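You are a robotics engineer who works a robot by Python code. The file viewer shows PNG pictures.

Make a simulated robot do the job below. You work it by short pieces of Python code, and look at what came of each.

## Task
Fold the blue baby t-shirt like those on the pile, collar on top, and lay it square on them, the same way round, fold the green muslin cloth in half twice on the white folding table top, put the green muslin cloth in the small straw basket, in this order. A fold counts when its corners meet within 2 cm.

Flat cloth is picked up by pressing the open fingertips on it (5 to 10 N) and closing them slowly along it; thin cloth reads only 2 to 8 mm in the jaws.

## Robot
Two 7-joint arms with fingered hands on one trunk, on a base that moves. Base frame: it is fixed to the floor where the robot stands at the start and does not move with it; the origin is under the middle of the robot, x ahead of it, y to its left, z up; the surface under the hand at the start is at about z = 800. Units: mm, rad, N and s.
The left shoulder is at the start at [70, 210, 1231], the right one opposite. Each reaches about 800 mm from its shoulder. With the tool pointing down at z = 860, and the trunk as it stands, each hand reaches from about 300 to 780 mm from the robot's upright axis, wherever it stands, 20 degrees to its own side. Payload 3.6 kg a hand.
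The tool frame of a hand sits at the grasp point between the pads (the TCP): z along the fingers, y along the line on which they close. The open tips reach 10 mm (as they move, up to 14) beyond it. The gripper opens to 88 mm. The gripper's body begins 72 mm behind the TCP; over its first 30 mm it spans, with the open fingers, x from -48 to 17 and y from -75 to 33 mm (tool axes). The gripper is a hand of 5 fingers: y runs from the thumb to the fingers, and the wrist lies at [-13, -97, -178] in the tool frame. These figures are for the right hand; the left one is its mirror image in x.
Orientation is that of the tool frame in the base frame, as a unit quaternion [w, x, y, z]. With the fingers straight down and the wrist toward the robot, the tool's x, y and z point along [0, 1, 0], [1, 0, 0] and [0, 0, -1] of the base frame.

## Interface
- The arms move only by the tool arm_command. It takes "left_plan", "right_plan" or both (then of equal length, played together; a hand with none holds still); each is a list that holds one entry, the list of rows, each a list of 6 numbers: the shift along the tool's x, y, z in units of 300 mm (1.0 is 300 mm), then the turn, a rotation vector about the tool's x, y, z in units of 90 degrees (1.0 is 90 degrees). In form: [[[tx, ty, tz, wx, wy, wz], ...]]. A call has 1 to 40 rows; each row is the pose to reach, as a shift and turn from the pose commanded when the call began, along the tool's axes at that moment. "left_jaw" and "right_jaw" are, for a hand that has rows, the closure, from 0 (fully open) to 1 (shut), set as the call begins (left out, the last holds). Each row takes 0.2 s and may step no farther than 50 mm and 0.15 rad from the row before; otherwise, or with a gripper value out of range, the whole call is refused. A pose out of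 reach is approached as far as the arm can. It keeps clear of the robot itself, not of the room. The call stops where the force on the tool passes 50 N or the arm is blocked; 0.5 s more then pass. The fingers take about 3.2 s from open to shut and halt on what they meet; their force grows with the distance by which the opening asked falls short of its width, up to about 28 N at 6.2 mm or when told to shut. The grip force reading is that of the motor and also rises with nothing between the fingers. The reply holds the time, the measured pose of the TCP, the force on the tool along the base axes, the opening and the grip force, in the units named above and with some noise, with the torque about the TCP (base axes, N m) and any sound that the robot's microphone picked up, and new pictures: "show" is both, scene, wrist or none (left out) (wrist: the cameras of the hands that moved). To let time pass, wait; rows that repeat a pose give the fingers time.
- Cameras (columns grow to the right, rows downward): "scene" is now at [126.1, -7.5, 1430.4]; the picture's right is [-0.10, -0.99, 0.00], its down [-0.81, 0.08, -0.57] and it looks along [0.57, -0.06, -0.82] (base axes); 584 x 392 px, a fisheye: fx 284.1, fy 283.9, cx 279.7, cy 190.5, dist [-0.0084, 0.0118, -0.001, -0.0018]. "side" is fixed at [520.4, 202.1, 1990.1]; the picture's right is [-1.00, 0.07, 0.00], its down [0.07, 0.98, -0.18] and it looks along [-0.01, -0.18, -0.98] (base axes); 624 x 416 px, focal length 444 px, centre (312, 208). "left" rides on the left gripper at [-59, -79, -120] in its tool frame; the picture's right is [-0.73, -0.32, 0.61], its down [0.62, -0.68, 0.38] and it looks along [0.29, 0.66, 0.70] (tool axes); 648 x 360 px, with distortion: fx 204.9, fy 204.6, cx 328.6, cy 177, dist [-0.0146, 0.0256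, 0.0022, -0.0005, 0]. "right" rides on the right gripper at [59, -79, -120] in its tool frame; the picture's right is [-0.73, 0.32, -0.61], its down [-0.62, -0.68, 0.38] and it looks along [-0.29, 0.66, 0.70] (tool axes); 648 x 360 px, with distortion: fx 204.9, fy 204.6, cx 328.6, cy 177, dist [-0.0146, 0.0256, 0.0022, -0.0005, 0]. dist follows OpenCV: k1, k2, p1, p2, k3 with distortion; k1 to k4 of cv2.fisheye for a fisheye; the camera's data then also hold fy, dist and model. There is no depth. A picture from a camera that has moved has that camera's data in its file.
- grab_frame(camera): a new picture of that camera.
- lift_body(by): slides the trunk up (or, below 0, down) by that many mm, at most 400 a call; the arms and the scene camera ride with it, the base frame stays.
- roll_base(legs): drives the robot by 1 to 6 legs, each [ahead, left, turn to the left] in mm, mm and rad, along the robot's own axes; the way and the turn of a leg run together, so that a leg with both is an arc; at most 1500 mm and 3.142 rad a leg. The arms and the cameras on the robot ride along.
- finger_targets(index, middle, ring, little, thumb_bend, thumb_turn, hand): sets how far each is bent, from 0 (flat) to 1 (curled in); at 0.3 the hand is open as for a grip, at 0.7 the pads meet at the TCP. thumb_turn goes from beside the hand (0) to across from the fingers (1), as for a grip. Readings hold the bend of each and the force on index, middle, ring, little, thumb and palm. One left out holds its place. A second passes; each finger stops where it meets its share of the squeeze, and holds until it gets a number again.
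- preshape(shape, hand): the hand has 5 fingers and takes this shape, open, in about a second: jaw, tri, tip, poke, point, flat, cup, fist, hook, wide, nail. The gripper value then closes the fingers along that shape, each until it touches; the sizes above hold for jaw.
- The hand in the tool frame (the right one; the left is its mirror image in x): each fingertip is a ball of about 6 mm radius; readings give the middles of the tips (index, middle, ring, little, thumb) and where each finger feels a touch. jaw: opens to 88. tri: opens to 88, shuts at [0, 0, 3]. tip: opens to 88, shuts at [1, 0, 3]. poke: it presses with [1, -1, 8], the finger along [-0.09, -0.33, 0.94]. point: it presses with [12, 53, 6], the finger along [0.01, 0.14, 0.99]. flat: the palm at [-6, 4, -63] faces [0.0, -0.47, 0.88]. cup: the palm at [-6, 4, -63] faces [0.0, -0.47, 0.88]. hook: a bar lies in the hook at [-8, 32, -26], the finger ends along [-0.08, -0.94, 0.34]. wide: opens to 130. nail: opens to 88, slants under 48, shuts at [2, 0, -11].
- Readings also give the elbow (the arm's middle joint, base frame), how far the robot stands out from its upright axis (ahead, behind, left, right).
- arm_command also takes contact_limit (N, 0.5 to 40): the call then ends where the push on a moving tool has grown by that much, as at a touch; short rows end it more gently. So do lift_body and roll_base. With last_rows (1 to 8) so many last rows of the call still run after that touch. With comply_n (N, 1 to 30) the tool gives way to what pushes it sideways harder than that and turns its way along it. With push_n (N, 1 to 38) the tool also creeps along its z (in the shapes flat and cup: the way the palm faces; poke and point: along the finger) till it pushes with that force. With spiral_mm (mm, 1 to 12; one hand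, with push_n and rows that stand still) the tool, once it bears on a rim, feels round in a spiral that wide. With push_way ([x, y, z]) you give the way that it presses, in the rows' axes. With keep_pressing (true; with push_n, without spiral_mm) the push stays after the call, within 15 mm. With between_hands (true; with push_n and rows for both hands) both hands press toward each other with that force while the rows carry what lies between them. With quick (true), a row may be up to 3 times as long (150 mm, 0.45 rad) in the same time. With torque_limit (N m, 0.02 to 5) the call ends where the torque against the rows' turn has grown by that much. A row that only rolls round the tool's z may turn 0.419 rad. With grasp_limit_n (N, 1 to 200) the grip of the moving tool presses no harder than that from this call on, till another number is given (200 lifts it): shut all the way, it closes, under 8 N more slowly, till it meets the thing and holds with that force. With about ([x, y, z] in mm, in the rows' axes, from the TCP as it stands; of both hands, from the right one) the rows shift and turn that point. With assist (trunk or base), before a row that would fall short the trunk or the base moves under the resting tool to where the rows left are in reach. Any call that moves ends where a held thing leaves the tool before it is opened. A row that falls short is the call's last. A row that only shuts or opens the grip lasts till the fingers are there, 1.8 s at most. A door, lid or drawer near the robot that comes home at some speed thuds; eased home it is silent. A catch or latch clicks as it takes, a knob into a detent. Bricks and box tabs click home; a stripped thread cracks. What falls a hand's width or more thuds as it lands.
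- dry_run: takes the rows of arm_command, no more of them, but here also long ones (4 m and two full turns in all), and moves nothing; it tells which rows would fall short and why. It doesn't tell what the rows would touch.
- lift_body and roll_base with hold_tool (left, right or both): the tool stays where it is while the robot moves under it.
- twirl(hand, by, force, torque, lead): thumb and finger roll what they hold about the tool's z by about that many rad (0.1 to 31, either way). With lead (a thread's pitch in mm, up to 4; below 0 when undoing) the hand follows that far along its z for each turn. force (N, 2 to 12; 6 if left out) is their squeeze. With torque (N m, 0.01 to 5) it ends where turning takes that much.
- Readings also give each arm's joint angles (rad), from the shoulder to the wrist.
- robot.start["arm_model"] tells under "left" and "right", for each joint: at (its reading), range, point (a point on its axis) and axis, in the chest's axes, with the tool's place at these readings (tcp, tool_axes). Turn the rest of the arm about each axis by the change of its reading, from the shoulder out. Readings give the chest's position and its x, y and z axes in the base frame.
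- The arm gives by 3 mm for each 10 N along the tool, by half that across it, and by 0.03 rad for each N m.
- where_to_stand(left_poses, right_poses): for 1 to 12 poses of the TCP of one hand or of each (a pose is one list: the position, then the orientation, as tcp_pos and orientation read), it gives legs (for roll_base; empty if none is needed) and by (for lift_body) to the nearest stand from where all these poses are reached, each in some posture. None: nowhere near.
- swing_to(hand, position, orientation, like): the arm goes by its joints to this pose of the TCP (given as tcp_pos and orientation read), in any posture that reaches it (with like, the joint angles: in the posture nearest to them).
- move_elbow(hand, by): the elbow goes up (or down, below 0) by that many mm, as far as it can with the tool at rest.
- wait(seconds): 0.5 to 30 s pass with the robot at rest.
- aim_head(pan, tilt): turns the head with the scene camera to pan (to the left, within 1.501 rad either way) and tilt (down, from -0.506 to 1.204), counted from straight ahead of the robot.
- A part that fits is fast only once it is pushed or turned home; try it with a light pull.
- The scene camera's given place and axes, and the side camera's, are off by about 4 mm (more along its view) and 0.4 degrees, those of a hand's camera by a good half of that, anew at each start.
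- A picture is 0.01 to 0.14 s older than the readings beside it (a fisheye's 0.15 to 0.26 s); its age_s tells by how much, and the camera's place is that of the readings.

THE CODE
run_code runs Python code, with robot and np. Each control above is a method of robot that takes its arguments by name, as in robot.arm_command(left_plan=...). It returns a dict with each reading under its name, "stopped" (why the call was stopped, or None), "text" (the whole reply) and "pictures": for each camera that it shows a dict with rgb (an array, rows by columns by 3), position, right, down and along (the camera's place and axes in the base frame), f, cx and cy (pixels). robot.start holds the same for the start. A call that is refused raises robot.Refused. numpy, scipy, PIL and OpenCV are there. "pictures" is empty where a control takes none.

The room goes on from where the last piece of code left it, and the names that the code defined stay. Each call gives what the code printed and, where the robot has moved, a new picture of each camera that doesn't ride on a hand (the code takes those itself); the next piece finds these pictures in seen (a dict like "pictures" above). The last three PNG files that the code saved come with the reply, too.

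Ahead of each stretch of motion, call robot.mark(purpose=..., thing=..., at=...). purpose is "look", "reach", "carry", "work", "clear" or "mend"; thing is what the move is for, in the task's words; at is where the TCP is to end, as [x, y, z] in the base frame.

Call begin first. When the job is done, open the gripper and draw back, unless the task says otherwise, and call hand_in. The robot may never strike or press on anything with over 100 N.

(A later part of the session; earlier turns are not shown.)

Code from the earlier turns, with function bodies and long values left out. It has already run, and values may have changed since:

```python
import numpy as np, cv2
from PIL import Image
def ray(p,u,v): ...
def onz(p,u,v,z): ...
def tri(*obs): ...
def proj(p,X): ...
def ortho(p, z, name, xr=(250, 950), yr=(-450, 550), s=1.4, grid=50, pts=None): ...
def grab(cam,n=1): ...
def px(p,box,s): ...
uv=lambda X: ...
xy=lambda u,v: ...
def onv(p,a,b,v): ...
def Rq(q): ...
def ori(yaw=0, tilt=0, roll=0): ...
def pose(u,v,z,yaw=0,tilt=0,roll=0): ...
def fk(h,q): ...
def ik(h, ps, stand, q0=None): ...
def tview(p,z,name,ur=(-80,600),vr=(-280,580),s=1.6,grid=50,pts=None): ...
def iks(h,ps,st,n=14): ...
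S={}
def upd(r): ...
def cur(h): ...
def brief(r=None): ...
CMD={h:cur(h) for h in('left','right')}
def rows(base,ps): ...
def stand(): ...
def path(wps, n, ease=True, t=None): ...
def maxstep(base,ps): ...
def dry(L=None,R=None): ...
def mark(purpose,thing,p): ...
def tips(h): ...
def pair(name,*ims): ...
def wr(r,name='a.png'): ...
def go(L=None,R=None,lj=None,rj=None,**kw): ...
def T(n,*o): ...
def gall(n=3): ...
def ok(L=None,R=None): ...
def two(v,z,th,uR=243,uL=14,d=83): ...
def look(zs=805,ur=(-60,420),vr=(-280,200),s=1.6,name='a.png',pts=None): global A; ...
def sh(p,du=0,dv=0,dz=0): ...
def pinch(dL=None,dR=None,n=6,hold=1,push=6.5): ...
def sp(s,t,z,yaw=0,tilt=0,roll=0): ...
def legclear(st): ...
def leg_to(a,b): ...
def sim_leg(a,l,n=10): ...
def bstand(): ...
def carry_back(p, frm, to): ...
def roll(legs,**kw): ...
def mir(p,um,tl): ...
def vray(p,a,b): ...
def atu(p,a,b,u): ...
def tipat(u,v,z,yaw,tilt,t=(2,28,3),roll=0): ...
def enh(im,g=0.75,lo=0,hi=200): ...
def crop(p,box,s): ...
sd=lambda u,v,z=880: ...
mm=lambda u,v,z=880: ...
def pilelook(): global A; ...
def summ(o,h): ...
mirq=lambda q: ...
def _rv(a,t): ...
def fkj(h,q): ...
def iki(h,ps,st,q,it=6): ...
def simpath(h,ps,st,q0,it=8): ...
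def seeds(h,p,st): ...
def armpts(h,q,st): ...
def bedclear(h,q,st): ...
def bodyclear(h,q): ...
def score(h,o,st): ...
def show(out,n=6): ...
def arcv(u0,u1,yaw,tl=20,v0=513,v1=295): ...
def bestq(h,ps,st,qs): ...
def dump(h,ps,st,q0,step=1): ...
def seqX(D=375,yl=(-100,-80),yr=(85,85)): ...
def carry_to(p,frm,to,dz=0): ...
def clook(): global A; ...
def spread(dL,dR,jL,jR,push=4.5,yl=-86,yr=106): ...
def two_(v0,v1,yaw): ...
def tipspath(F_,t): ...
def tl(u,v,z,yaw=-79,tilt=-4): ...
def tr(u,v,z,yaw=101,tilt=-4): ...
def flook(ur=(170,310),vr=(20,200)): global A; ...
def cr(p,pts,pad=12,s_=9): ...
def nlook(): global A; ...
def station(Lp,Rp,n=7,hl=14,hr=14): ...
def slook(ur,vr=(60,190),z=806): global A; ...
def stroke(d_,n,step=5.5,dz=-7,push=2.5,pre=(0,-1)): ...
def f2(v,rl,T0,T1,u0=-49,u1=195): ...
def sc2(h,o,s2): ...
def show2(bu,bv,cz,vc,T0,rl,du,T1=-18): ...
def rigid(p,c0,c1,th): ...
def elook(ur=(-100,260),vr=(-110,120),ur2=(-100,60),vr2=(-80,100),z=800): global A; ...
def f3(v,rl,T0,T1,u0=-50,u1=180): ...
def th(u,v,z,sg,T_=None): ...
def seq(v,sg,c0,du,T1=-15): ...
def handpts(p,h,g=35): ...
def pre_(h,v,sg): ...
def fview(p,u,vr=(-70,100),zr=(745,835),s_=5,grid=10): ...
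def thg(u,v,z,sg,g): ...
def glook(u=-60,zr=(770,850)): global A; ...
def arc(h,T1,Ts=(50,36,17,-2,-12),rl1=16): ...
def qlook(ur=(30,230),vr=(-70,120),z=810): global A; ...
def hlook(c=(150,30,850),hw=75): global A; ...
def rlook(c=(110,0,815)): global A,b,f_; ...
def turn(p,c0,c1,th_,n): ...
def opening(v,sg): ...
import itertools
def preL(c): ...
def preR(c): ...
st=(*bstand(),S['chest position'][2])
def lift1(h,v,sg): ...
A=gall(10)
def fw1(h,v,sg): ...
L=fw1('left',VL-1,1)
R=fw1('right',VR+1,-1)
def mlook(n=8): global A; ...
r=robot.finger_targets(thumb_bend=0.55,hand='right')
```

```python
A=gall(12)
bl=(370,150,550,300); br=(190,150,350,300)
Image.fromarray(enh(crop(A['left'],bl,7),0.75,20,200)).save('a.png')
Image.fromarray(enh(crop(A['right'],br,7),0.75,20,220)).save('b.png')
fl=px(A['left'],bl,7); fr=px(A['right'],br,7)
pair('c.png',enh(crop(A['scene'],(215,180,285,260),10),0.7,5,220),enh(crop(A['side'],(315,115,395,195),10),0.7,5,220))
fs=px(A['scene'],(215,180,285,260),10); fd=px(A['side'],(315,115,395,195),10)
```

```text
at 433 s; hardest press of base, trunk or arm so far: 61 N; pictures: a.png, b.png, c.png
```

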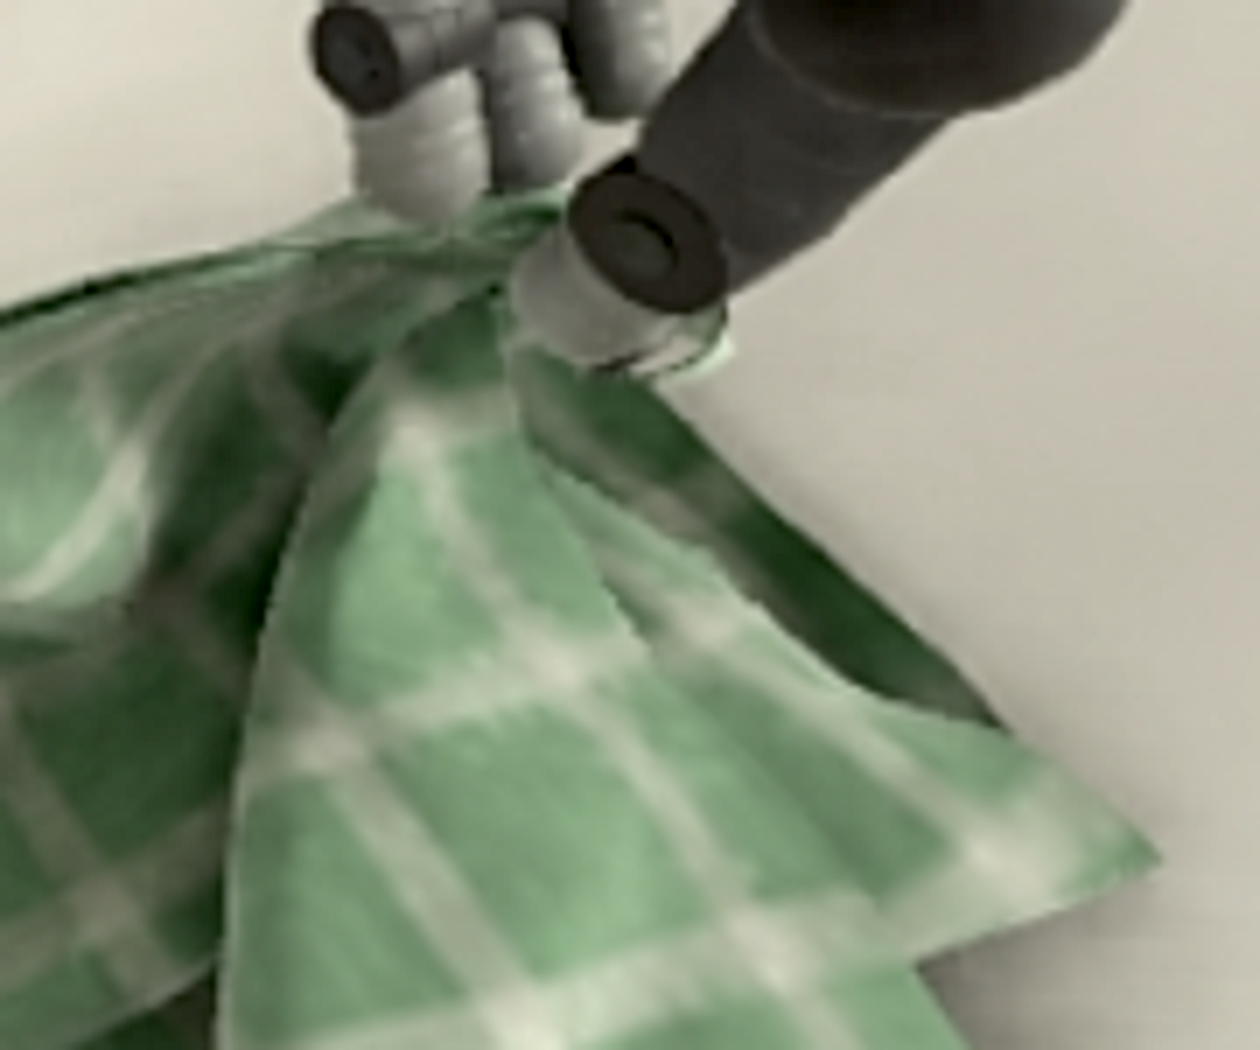

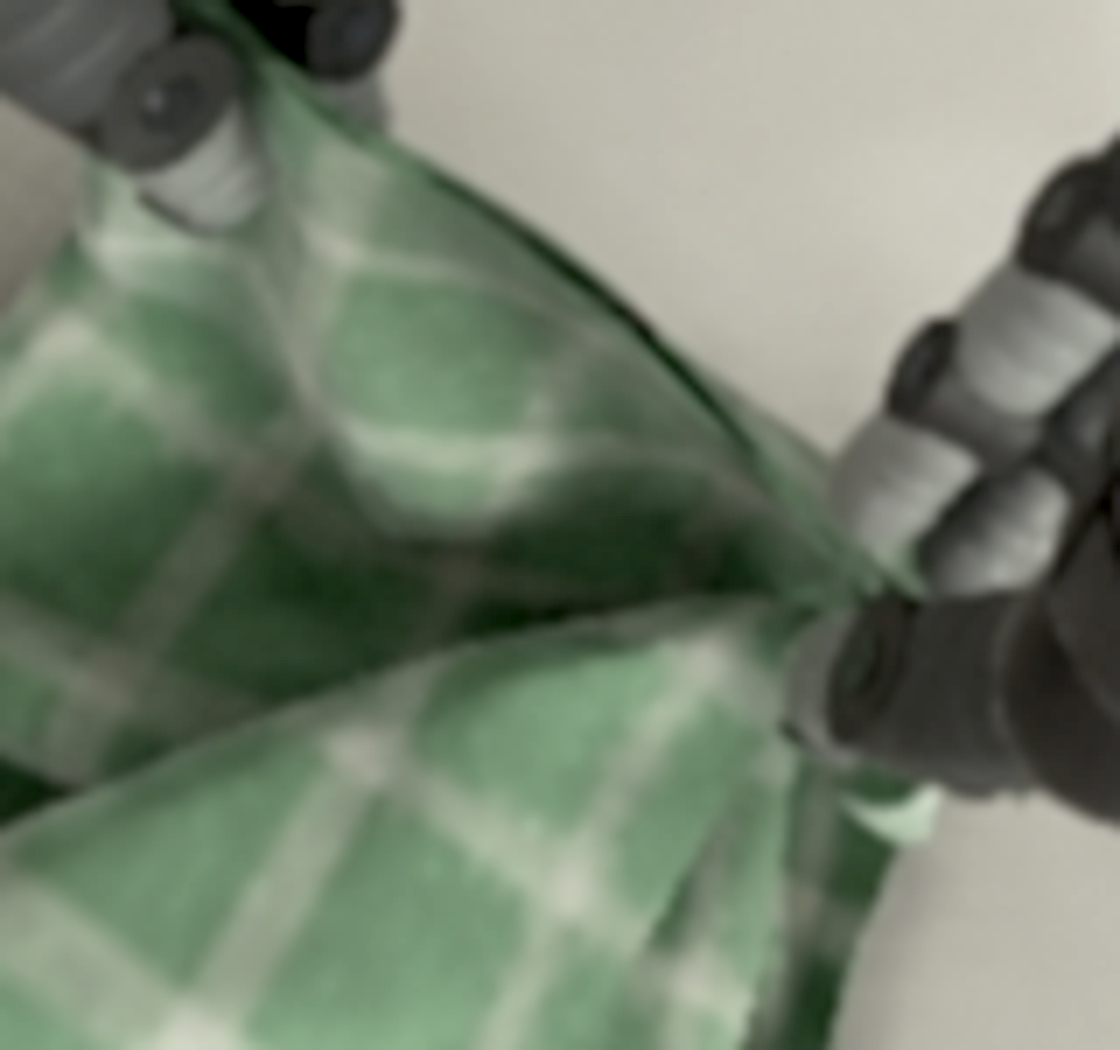

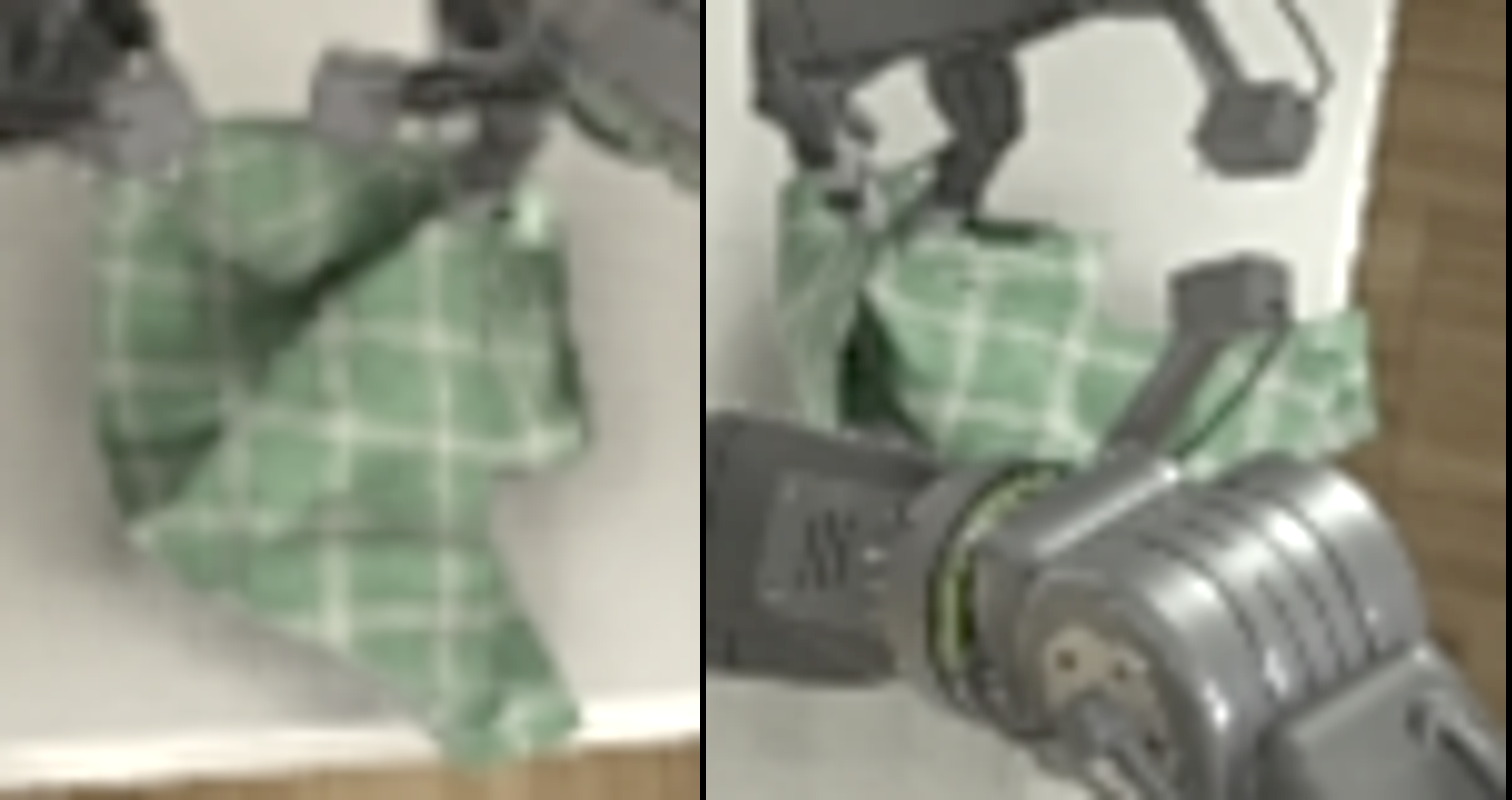

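```python
T('flap x1',fl(410,440),fr(710,660),fd(875-706,285))
T('flap x2',fl(550,670),fr(570,890))
T('flap x3',fl(320,750),fr(360,750))
T('pleat x',fl(700,620),fr(700,985))
T('pleat corner',fl(1160,855),fs(585,440),fd(1105-706,235))
T('top corner',fl(725,350),fr(925,830),fs(535,215))
T('bulge',fl(130,470),fr(540,450))
T('flap apex',fl(495,290),fr(800,610))
for a,b_ in[(0,318),(150,272),(300,245),(430,232),(540,212)]:
    print(a,[np.round([*uv(onz(*fl(a,b_),z)),z]).tolist() for z in(880,870,860,850,840)])
for a,b_ in[(140,270),(165,235),(190,200),(225,165),(85,185),(75,250),(85,350),(130,330)]:
    print('side',a,b_,[np.round([*uv(onz(*fd(a,b_),z)),z]).tolist() for z in(870,850,820)])
```

```text
flap x1 [92.2 -5.3] 828.9 [1.6, 0.4, 1.8]
flap x2 [65.8 -2.9] 815.8 [0.3, 0.3]
flap x3 [66.7 25.2] 824.7 [0.3, 0.3]
pleat x [ 65.1 -22.4] 808.5 [0.0, 0.0]
pleat corner [ 32.4 -40.3] 812.5 [3.2, 4.6, 1.8]
top corner [ 80.7 -33.4] 846.5 [4.0, 1.5, 5.4]
bulge [105.6  26.5] 828.4 [0.8, 0.8]
flap apex [84.6 -8.6] 867.6 [0.1, 0.1]
0 [[100.0, 35.0, 880.0], [107.0, 34.0, 870.0], [113.0, 33.0, 860.0], [120.0, 32.0, 850.0], [127.0, 31.0, 840.0]]
150 [[97.0, 20.0, 880.0], [103.0, 18.0, 870.0], [109.0, 16.0, 860.0], [116.0, 14.0, 850.0], [122.0, 12.0, 840.0]]
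300 [[92.0, 7.0, 880.0], [98.0, 4.0, 870.0], [104.0, 1.0, 860.0], [110.0, -2.0, 850.0], [115.0, -6.0, 840.0]]
430 [[86.0, -3.0, 880.0], [92.0, -7.0, 870.0], [98.0, -11.0, 860.0], [103.0, -15.0, 850.0], [109.0, -19.0, 840.0]]
540 [[83.0, -12.0, 880.0], [88.0, -16.0, 870.0], [94.0, -21.0, 860.0], [99.0, -26.0, 850.0], [104.0, -30.0, 840.0]]
side 140 270 [[100.0, 4.0, 870.0], [101.0, -3.0, 850.0], [101.0, -13.0, 820.0]]
side 165 235 [[95.0, -6.0, 870.0], [96.0, -14.0, 850.0], [96.0, -24.0, 820.0]]
side 190 200 [[90.0, -17.0, 870.0], [91.0, -24.0, 850.0], [91.0, -36.0, 820.0]]
side 225 165 [[83.0, -28.0, 870.0], [83.0, -36.0, 850.0], [83.0, -47.0, 820.0]]
side 85 185 [[118.0, -16.0, 870.0], [119.0, -24.0, 850.0], [120.0, -35.0, 820.0]]
side 75 250 [[118.0, 2.0, 870.0], [119.0, -5.0, 850.0], [120.0, -16.0, 820.0]]
side 85 350 [[111.0, 29.0, 870.0], [111.0, 22.0, 850.0], [112.0, 12.0, 820.0]]
side 130 330 [[100.0, 21.0, 870.0], [100.0, 14.0, 850.0], [101.0, 4.0, 820.0]]
at 433 s; hardest press of base, trunk or arm so far: 61 N; pictures: none, as the robot has not moved
```

```python
qR=S['right_joint angles']
R=path([CMD['right'],pose(91,-11,872,0,36,19),pose(104,-10,856,0,40,19)],10,t=[0,0.62,1])
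o=simpath('right',R,st,qR); print(summ(o,'right'),score('right',o,st),o[-1][0].round(2))
if ok(None,R):
    mark('mend','green muslin cloth',R[-1]); go(None,R,None,0.76); print(tips('right'))
    A=gall(10)
    bl=(350,140,550,310); br=(170,120,370,290)
    pair('a.png',enh(crop(A['left'],bl,5),0.75,20,200),enh(crop(A['right'],br,5),0.7,10,220))
    fl=px(A['left'],bl,5); fr=px(A['right'],br,5)
    pair('c.png',enh(crop(A['scene'],(215,180,285,260),10),0.7,5,220),enh(crop(A['side'],(315,115,395,195),10),0.7,5,220))
```

```text
err 0 marg 0.45(j6) elb v -291..-240 z 980..1026 u -314..-220 (0.35, np.float64(621.8744651103389), np.float64(72.61265803588543)) [ 0.16  0.1  -0.65  1.39 -1.13 -0.35  1.61]
['hardest press of base, trunk or arm so far: 61 N', 'stops so far: 1']
stopped: None clock 435.9
left [103.   65.2] 872.6 yaw -1 w 0.0 gf 10.2 F [-0.1, -0.4, -1.0] ff [0.1, 0.0, 0.0, 0.0, 0.0, 0.1] q [0.53, 0.51, -0.89, 1.63, 0.38, -0.93, 1.0] elb [-221.9  324.7] 1048.0
right [103.2 -10.4] 855.7 yaw 13 w 19.0 gf 0.1 F [0.1, -0.1, 0.7] ff [0.0, 0.0, 0.1, 0.0, 0.1, 0.1] q [0.14, 0.12, -0.66, 1.43, -1.11, -0.37, 1.6] elb [-313.7 -244.9] 978.0
[[116.1  -5.5 865.1]
 [120.8 -17.7 861.5]
 [121.6 -32.3 860.3]
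 [117.8 -48.  866.1]
 [ 92.2  -8.7 842.7]]
at 436 s; hardest press of base, trunk or arm so far: 61 N; pictures: scene, side, c.png
```

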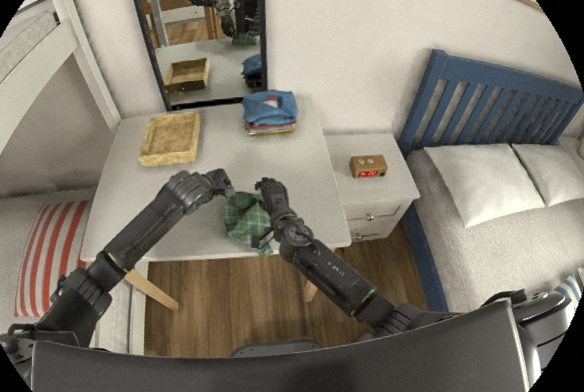

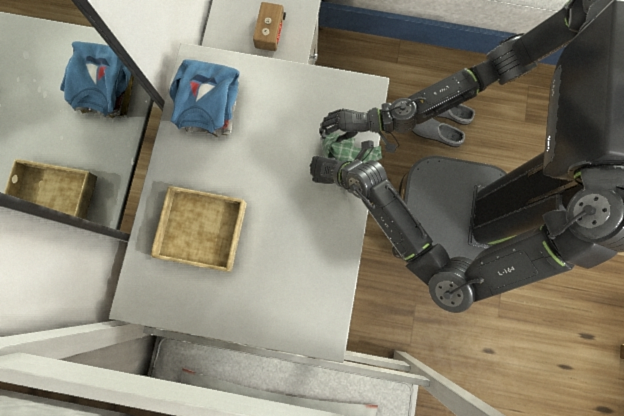

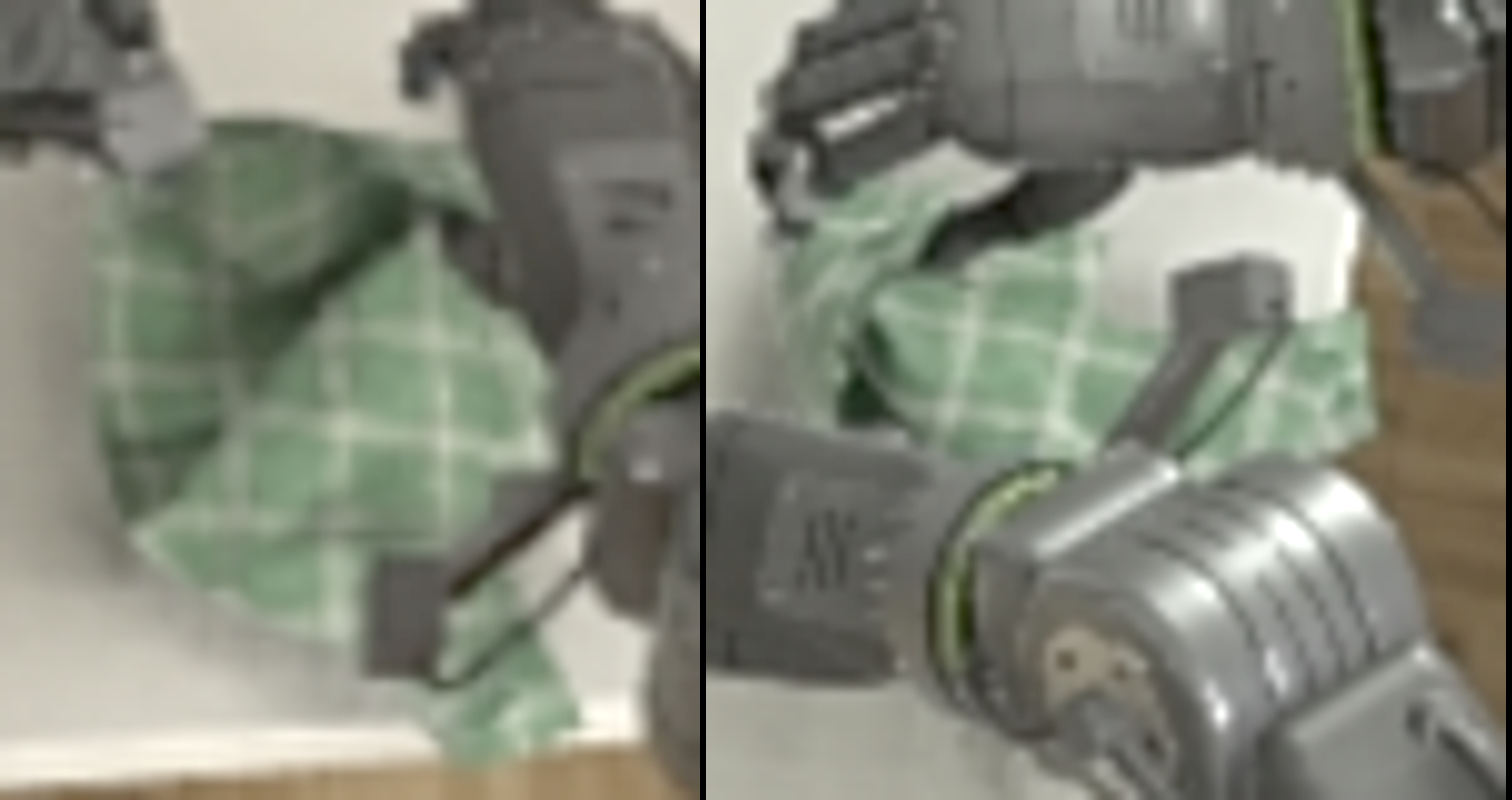

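```python
A=gall(10)
pair('d.png',enh(crop(A['left'],bl,5),0.75,20,200),enh(crop(A['right'],br,5),0.6,10,220))
```

```text
at 436 s; hardest press of base, trunk or arm so far: 61 N; pictures: none, as the robot has not moved
```

View /tmp/d.png

```text
The path /tmp/d.png does not exist. Please provide a valid path.
```

```python
import os; print(os.getcwd())
pair('a.png',enh(crop(A['left'],bl,4),0.75,20,200),enh(crop(A['right'],br,4),0.6,10,220))
fl=px(A['left'],bl,4); fr=px(A['right'],br,4)
```

```text
/workdir/runs/start0
at 436 s; hardest press of base, trunk or arm so far: 61 N; pictures: a.png
```

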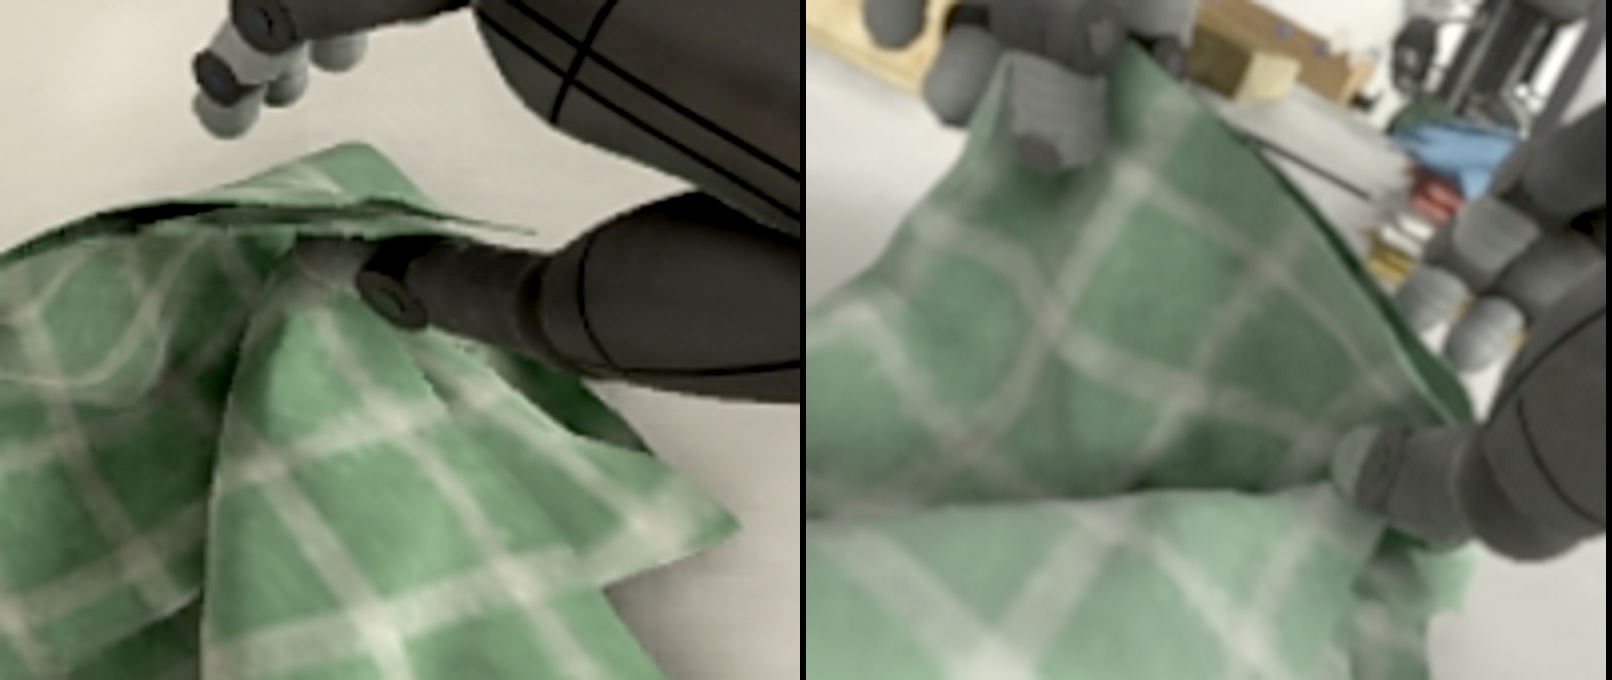

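```python
R=path([CMD['right'],sh(CMD['right'],-2,0,1)],5,ease=False)
go(None,R,None,1,grasp_limit_n=10); print(tips('right'))
A=gall(10)
pair('a.png',enh(crop(A['left'],bl,4),0.75,20,200),enh(crop(A['right'],br,4),0.6,10,220))
```

```text
['hardest press of base, trunk or arm so far: 61 N', 'stops so far: 1']
stopped: None clock 437.6
left [103.   65.2] 872.6 yaw -1 w 0.0 gf 9.7 F [-0.1, -0.5, -1.0] ff [0.0, 0.0, 0.0, 0.1, 0.1, 0.0] q [0.53, 0.51, -0.89, 1.63, 0.37, -0.93, 1.0] elb [-221.9  324.7] 1048.0
right [101.2 -10.1] 856.5 yaw 12 w 0.0 gf 10.0 F [0.5, 0.1, 0.8] ff [0.1, 0.1, 0.0, 0.0, 0.0, 0.1] q [0.14, 0.12, -0.66, 1.44, -1.1, -0.37, 1.59] elb [-314.5 -246.1] 978.0
[[106.1  -2.3 858.4]
 [108.2 -17.2 853.5]
 [104.4 -31.9 849.2]
 [103.4 -47.3 854.3]
 [100.   -8.7 851. ]]
at 438 s; hardest press of base, trunk or arm so far: 61 N; pictures: scene, side, a.png
```

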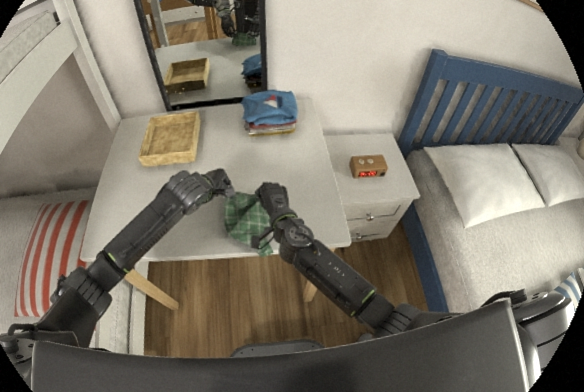

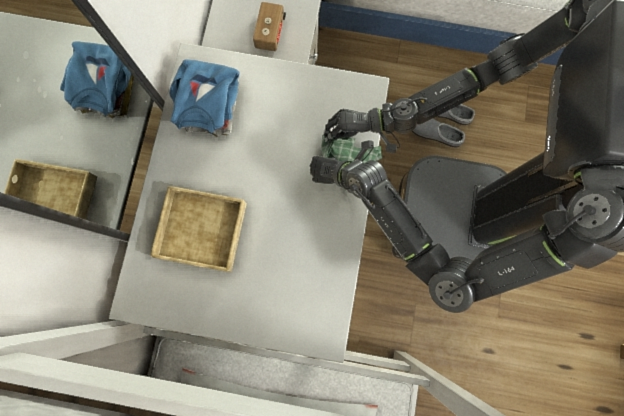

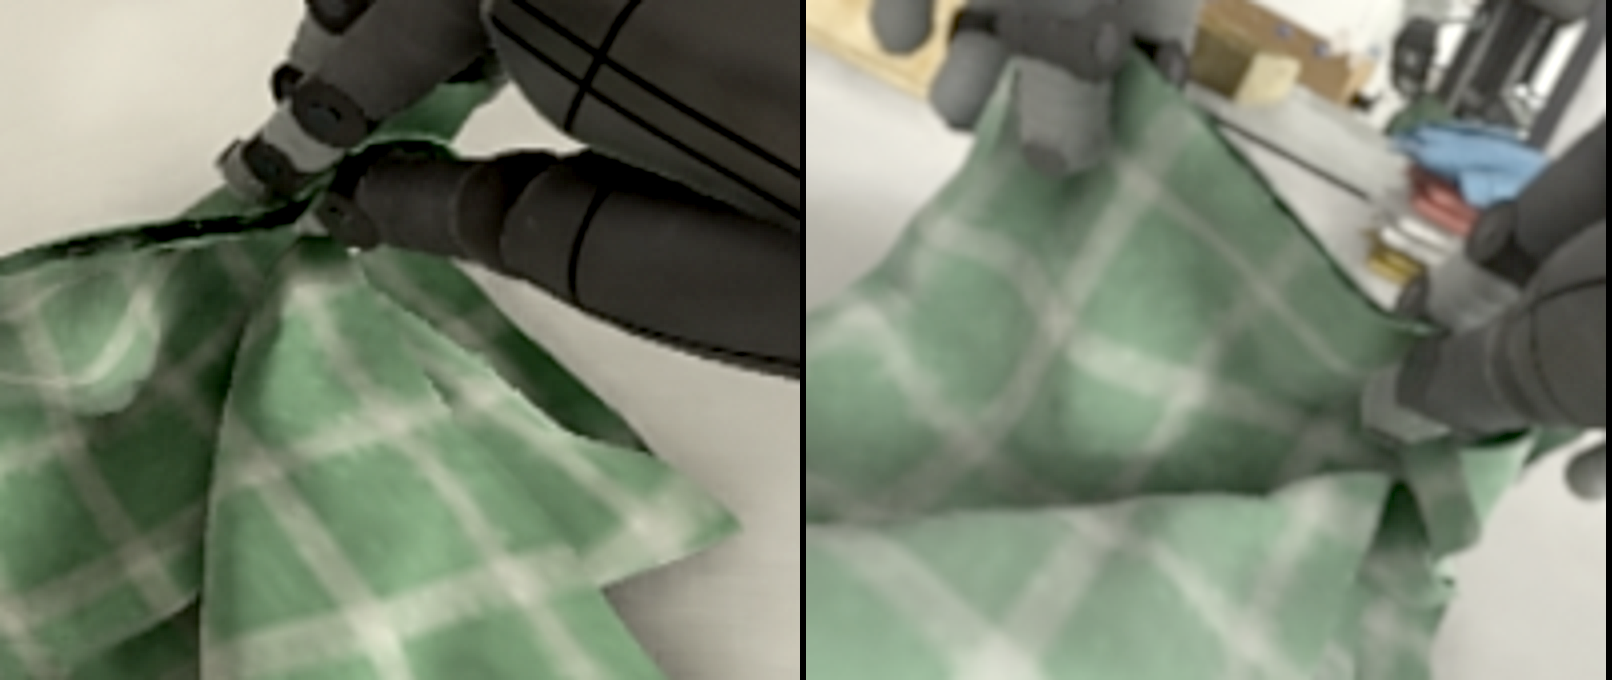

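```python
qL=S['left_joint angles'];qR=S['right_joint angles']
for uu,tt in itertools.product([40,70,100],[15,25,35,45]):
    L=path([CMD['left'],pose(95,65.5,920,0,15,-19),pose(uu,66,1085,0,tt,-19)],22); R=path([CMD['right'],pose(95,-11,919,0,30,19),pose(uu,-11,1084,0,tt,19)],22)
    oL=simpath('left',L,st,qL); oR=simpath('right',R,st,qR)
    print(uu,tt,np.round(score('left',oL,st),2),oL[-1][0].round(2),np.round(score('right',oR,st),2),oR[-1][0].round(2))
```

```text
40 15 [  0.07 127.86 147.77] [ 0.73  0.75 -0.86  2.3   0.41 -1.34  1.24] [  0.05 603.82  76.73] [ 1.25  0.58 -1.46  2.18  0.4  -1.36  1.69]
40 25 [  0.15 141.93 137.92] [ 0.5   0.68 -0.73  2.35  0.16 -1.26  1.13] [  0.06 603.79  60.18] [ 0.26  0.01 -0.56  2.22 -0.16 -1.36  0.61]
40 35 [  0.15 134.58 119.54] [ 0.37  0.68 -0.73  2.37 -0.09 -1.1   1.14] [  0.19 604.04  76.73] [ 0.4   0.32 -0.84  2.24 -0.27 -1.23  1.02]
40 45 [  0.17 135.9  103.6 ] [ 0.24  0.66 -0.7   2.35 -0.36 -0.92  1.18] [  0.29 605.6   76.73] [ 0.31  0.33 -0.85  2.22 -0.5  -1.03  1.07]
70 15 [  0.07 158.59 147.77] [ 0.66  0.64 -0.73  2.18  0.42 -1.34  1.08] [  0.05 603.8   76.69] [ 1.04  0.51 -1.2   2.07  0.36 -1.36  1.45]
70 25 [  0.21 151.3  147.77] [ 0.56  0.65 -0.73  2.24  0.2  -1.21  1.1 ] [  0.07 603.79  76.69] [ 0.55  0.29 -0.79  2.12 -0.02 -1.34  0.99]
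70 35 [  0.25 144.82 141.5 ] [ 0.44  0.66 -0.73  2.26 -0.04 -1.06  1.13] [  0.24 604.02  76.69] [ 0.46  0.31 -0.82  2.14 -0.22 -1.17  1.02]
70 45 [  0.26 144.6  125.6 ] [ 0.31  0.63 -0.7   2.25 -0.3  -0.88  1.17] [  0.35 605.58  76.69] [ 0.37  0.32 -0.83  2.13 -0.45 -0.99  1.08]
100 15 [  0.13 164.81 147.8 ] [ 0.72  0.61 -0.74  2.07  0.44 -1.29  1.04] [  0.05 603.77  76.73] [ 0.87  0.4  -0.97  1.95  0.31 -1.36  1.2 ]
100 25 [  0.26 160.1  147.8 ] [ 0.62  0.63 -0.74  2.13  0.23 -1.15  1.07] [  0.14 603.78  76.73] [ 0.61  0.28 -0.78  2.01  0.03 -1.28  0.99]
100 35 [  0.35 155.41 147.8 ] [ 0.5   0.63 -0.73  2.15  0.   -1.    1.1 ] [  0.3  604.    76.73] [ 0.53  0.3  -0.81  2.04 -0.17 -1.12  1.02]
100 45 [  0.35 154.71 147.8 ] [ 0.38  0.6  -0.7   2.15 -0.26 -0.83  1.16] [  0.35 605.56  76.73] [ 0.44  0.31 -0.81  2.03 -0.41 -0.94  1.08]
at 438 s; hardest press of base, trunk or arm so far: 61 N; pictures: none, as the robot has not moved
```

```python
L=path([CMD['left'],pose(98,65.5,920,0,15,-19),pose(90,66,1085,0,33,-19)],20); R=path([CMD['right'],pose(98,-11,916,0,33,19),pose(90,-11,1084,0,33,19)],20)
if ok(L,R):
    mark('mend','green muslin cloth',L[-1]); go(L,R)
    A=gall(8)
    pair('a.png',enh(crop(A['left'],(290,130,600,360),3),0.7,5,210),enh(crop(A['right'],(48,130,358,360),3),0.7,5,210))
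    pair('b.png',enh(crop(A['scene'],(195,100,305,240),7),0.7,5,220),enh(crop(A['side'],(280,90,420,230),7),0.7,5,220))
```

```text
['hardest press of base, trunk or arm so far: 61 N', 'stops so far: 1']
stopped: None clock 442.3
left [88.9 66.2] 1085.2 yaw -11 w 0.0 gf 9.8 F [0.8, -0.7, -0.3] ff [0.0, 0.0, 0.0, 0.1, 0.0, 0.0] q [0.5, 0.64, -0.74, 2.22, 0.03, -1.07, 1.11] elb [-236.3  361.3] 1063.0
right [ 88.4 -11. ] 1083.7 yaw 11 w 0.0 gf 10.3 F [1.2, -0.3, -0.4] ff [0.0, 0.1, 0.0, 0.1, 0.0, 0.1] q [0.49, 0.3, -0.79, 2.11, -0.16, -1.18, 1.0] elb [-220.  -297.7] 1025.0
at 443 s; hardest press of base, trunk or arm so far: 61 N; pictures: scene, side, a.png, b.png
```

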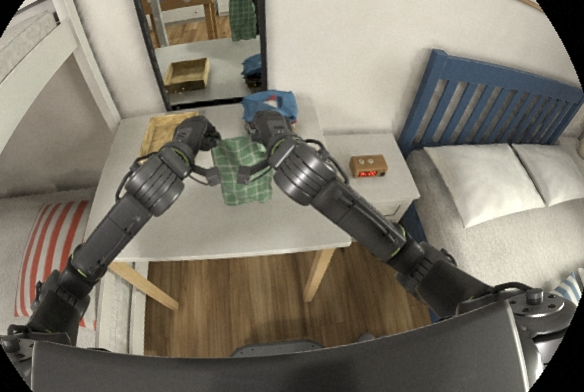

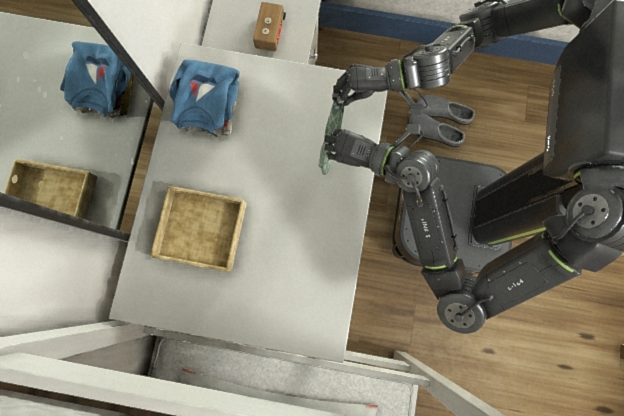

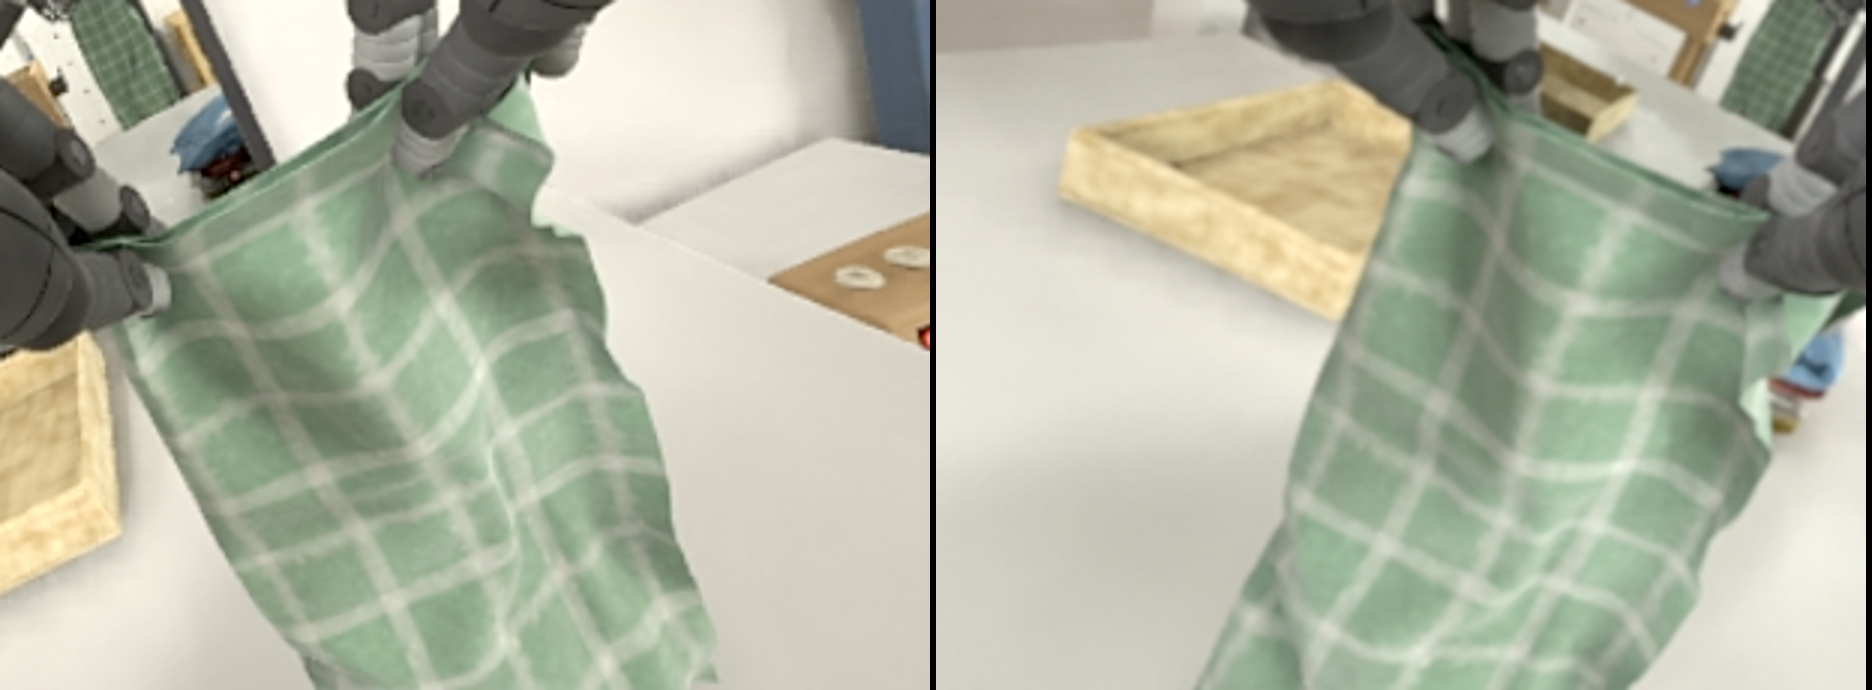

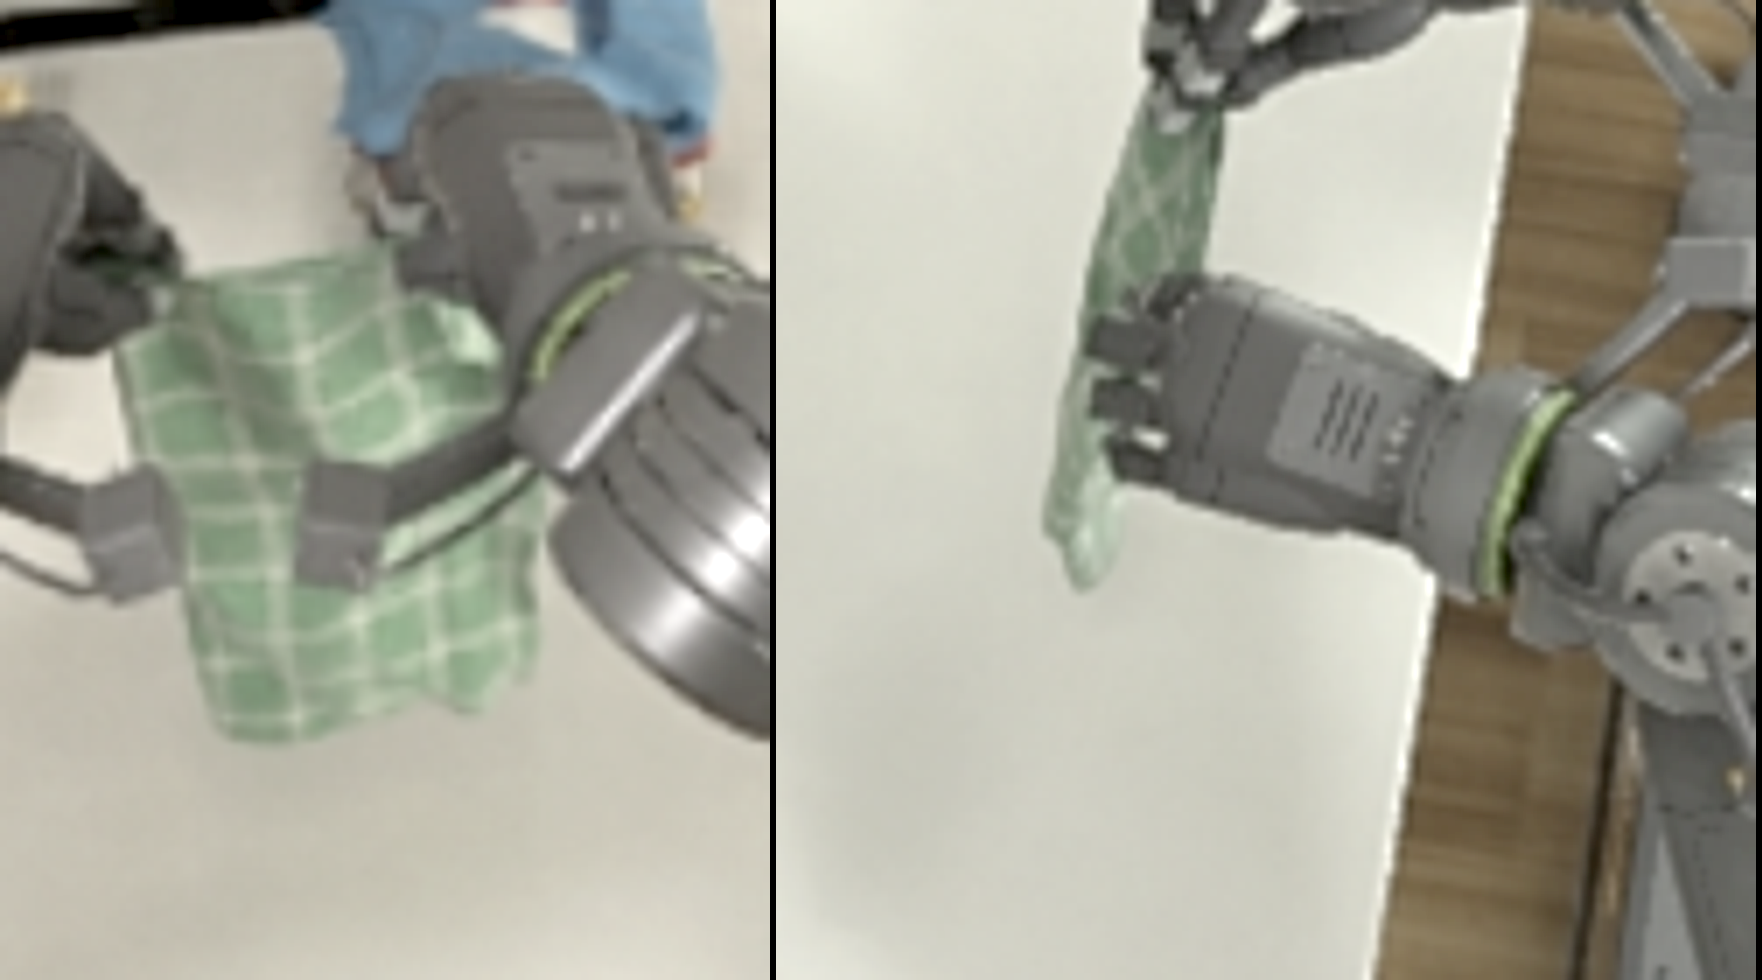

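```python
A=gall(14)
pair('a.png',fview(A['scene'],95,(-80,120),(800,1110),3,20),fview(A['left'],95,(-80,120),(800,1110),3,20),fview(A['right'],95,(-80,120),(800,1110),3,20))
pair('b.png',enh(crop(A['scene'],(215,0,275,55),12),0.6,5,200),enh(crop(A['scene'],(215,165,280,215),12),0.8,40,210))
pair('c.png',enh(crop(A['left'],(290,90,380,190),8),0.6,5,200),enh(crop(A['right'],(280,90,370,190),8),0.6,5,200))
```

```text
at 443 s; hardest press of base, trunk or arm so far: 61 N; pictures: a.png, b.png, c.png
```

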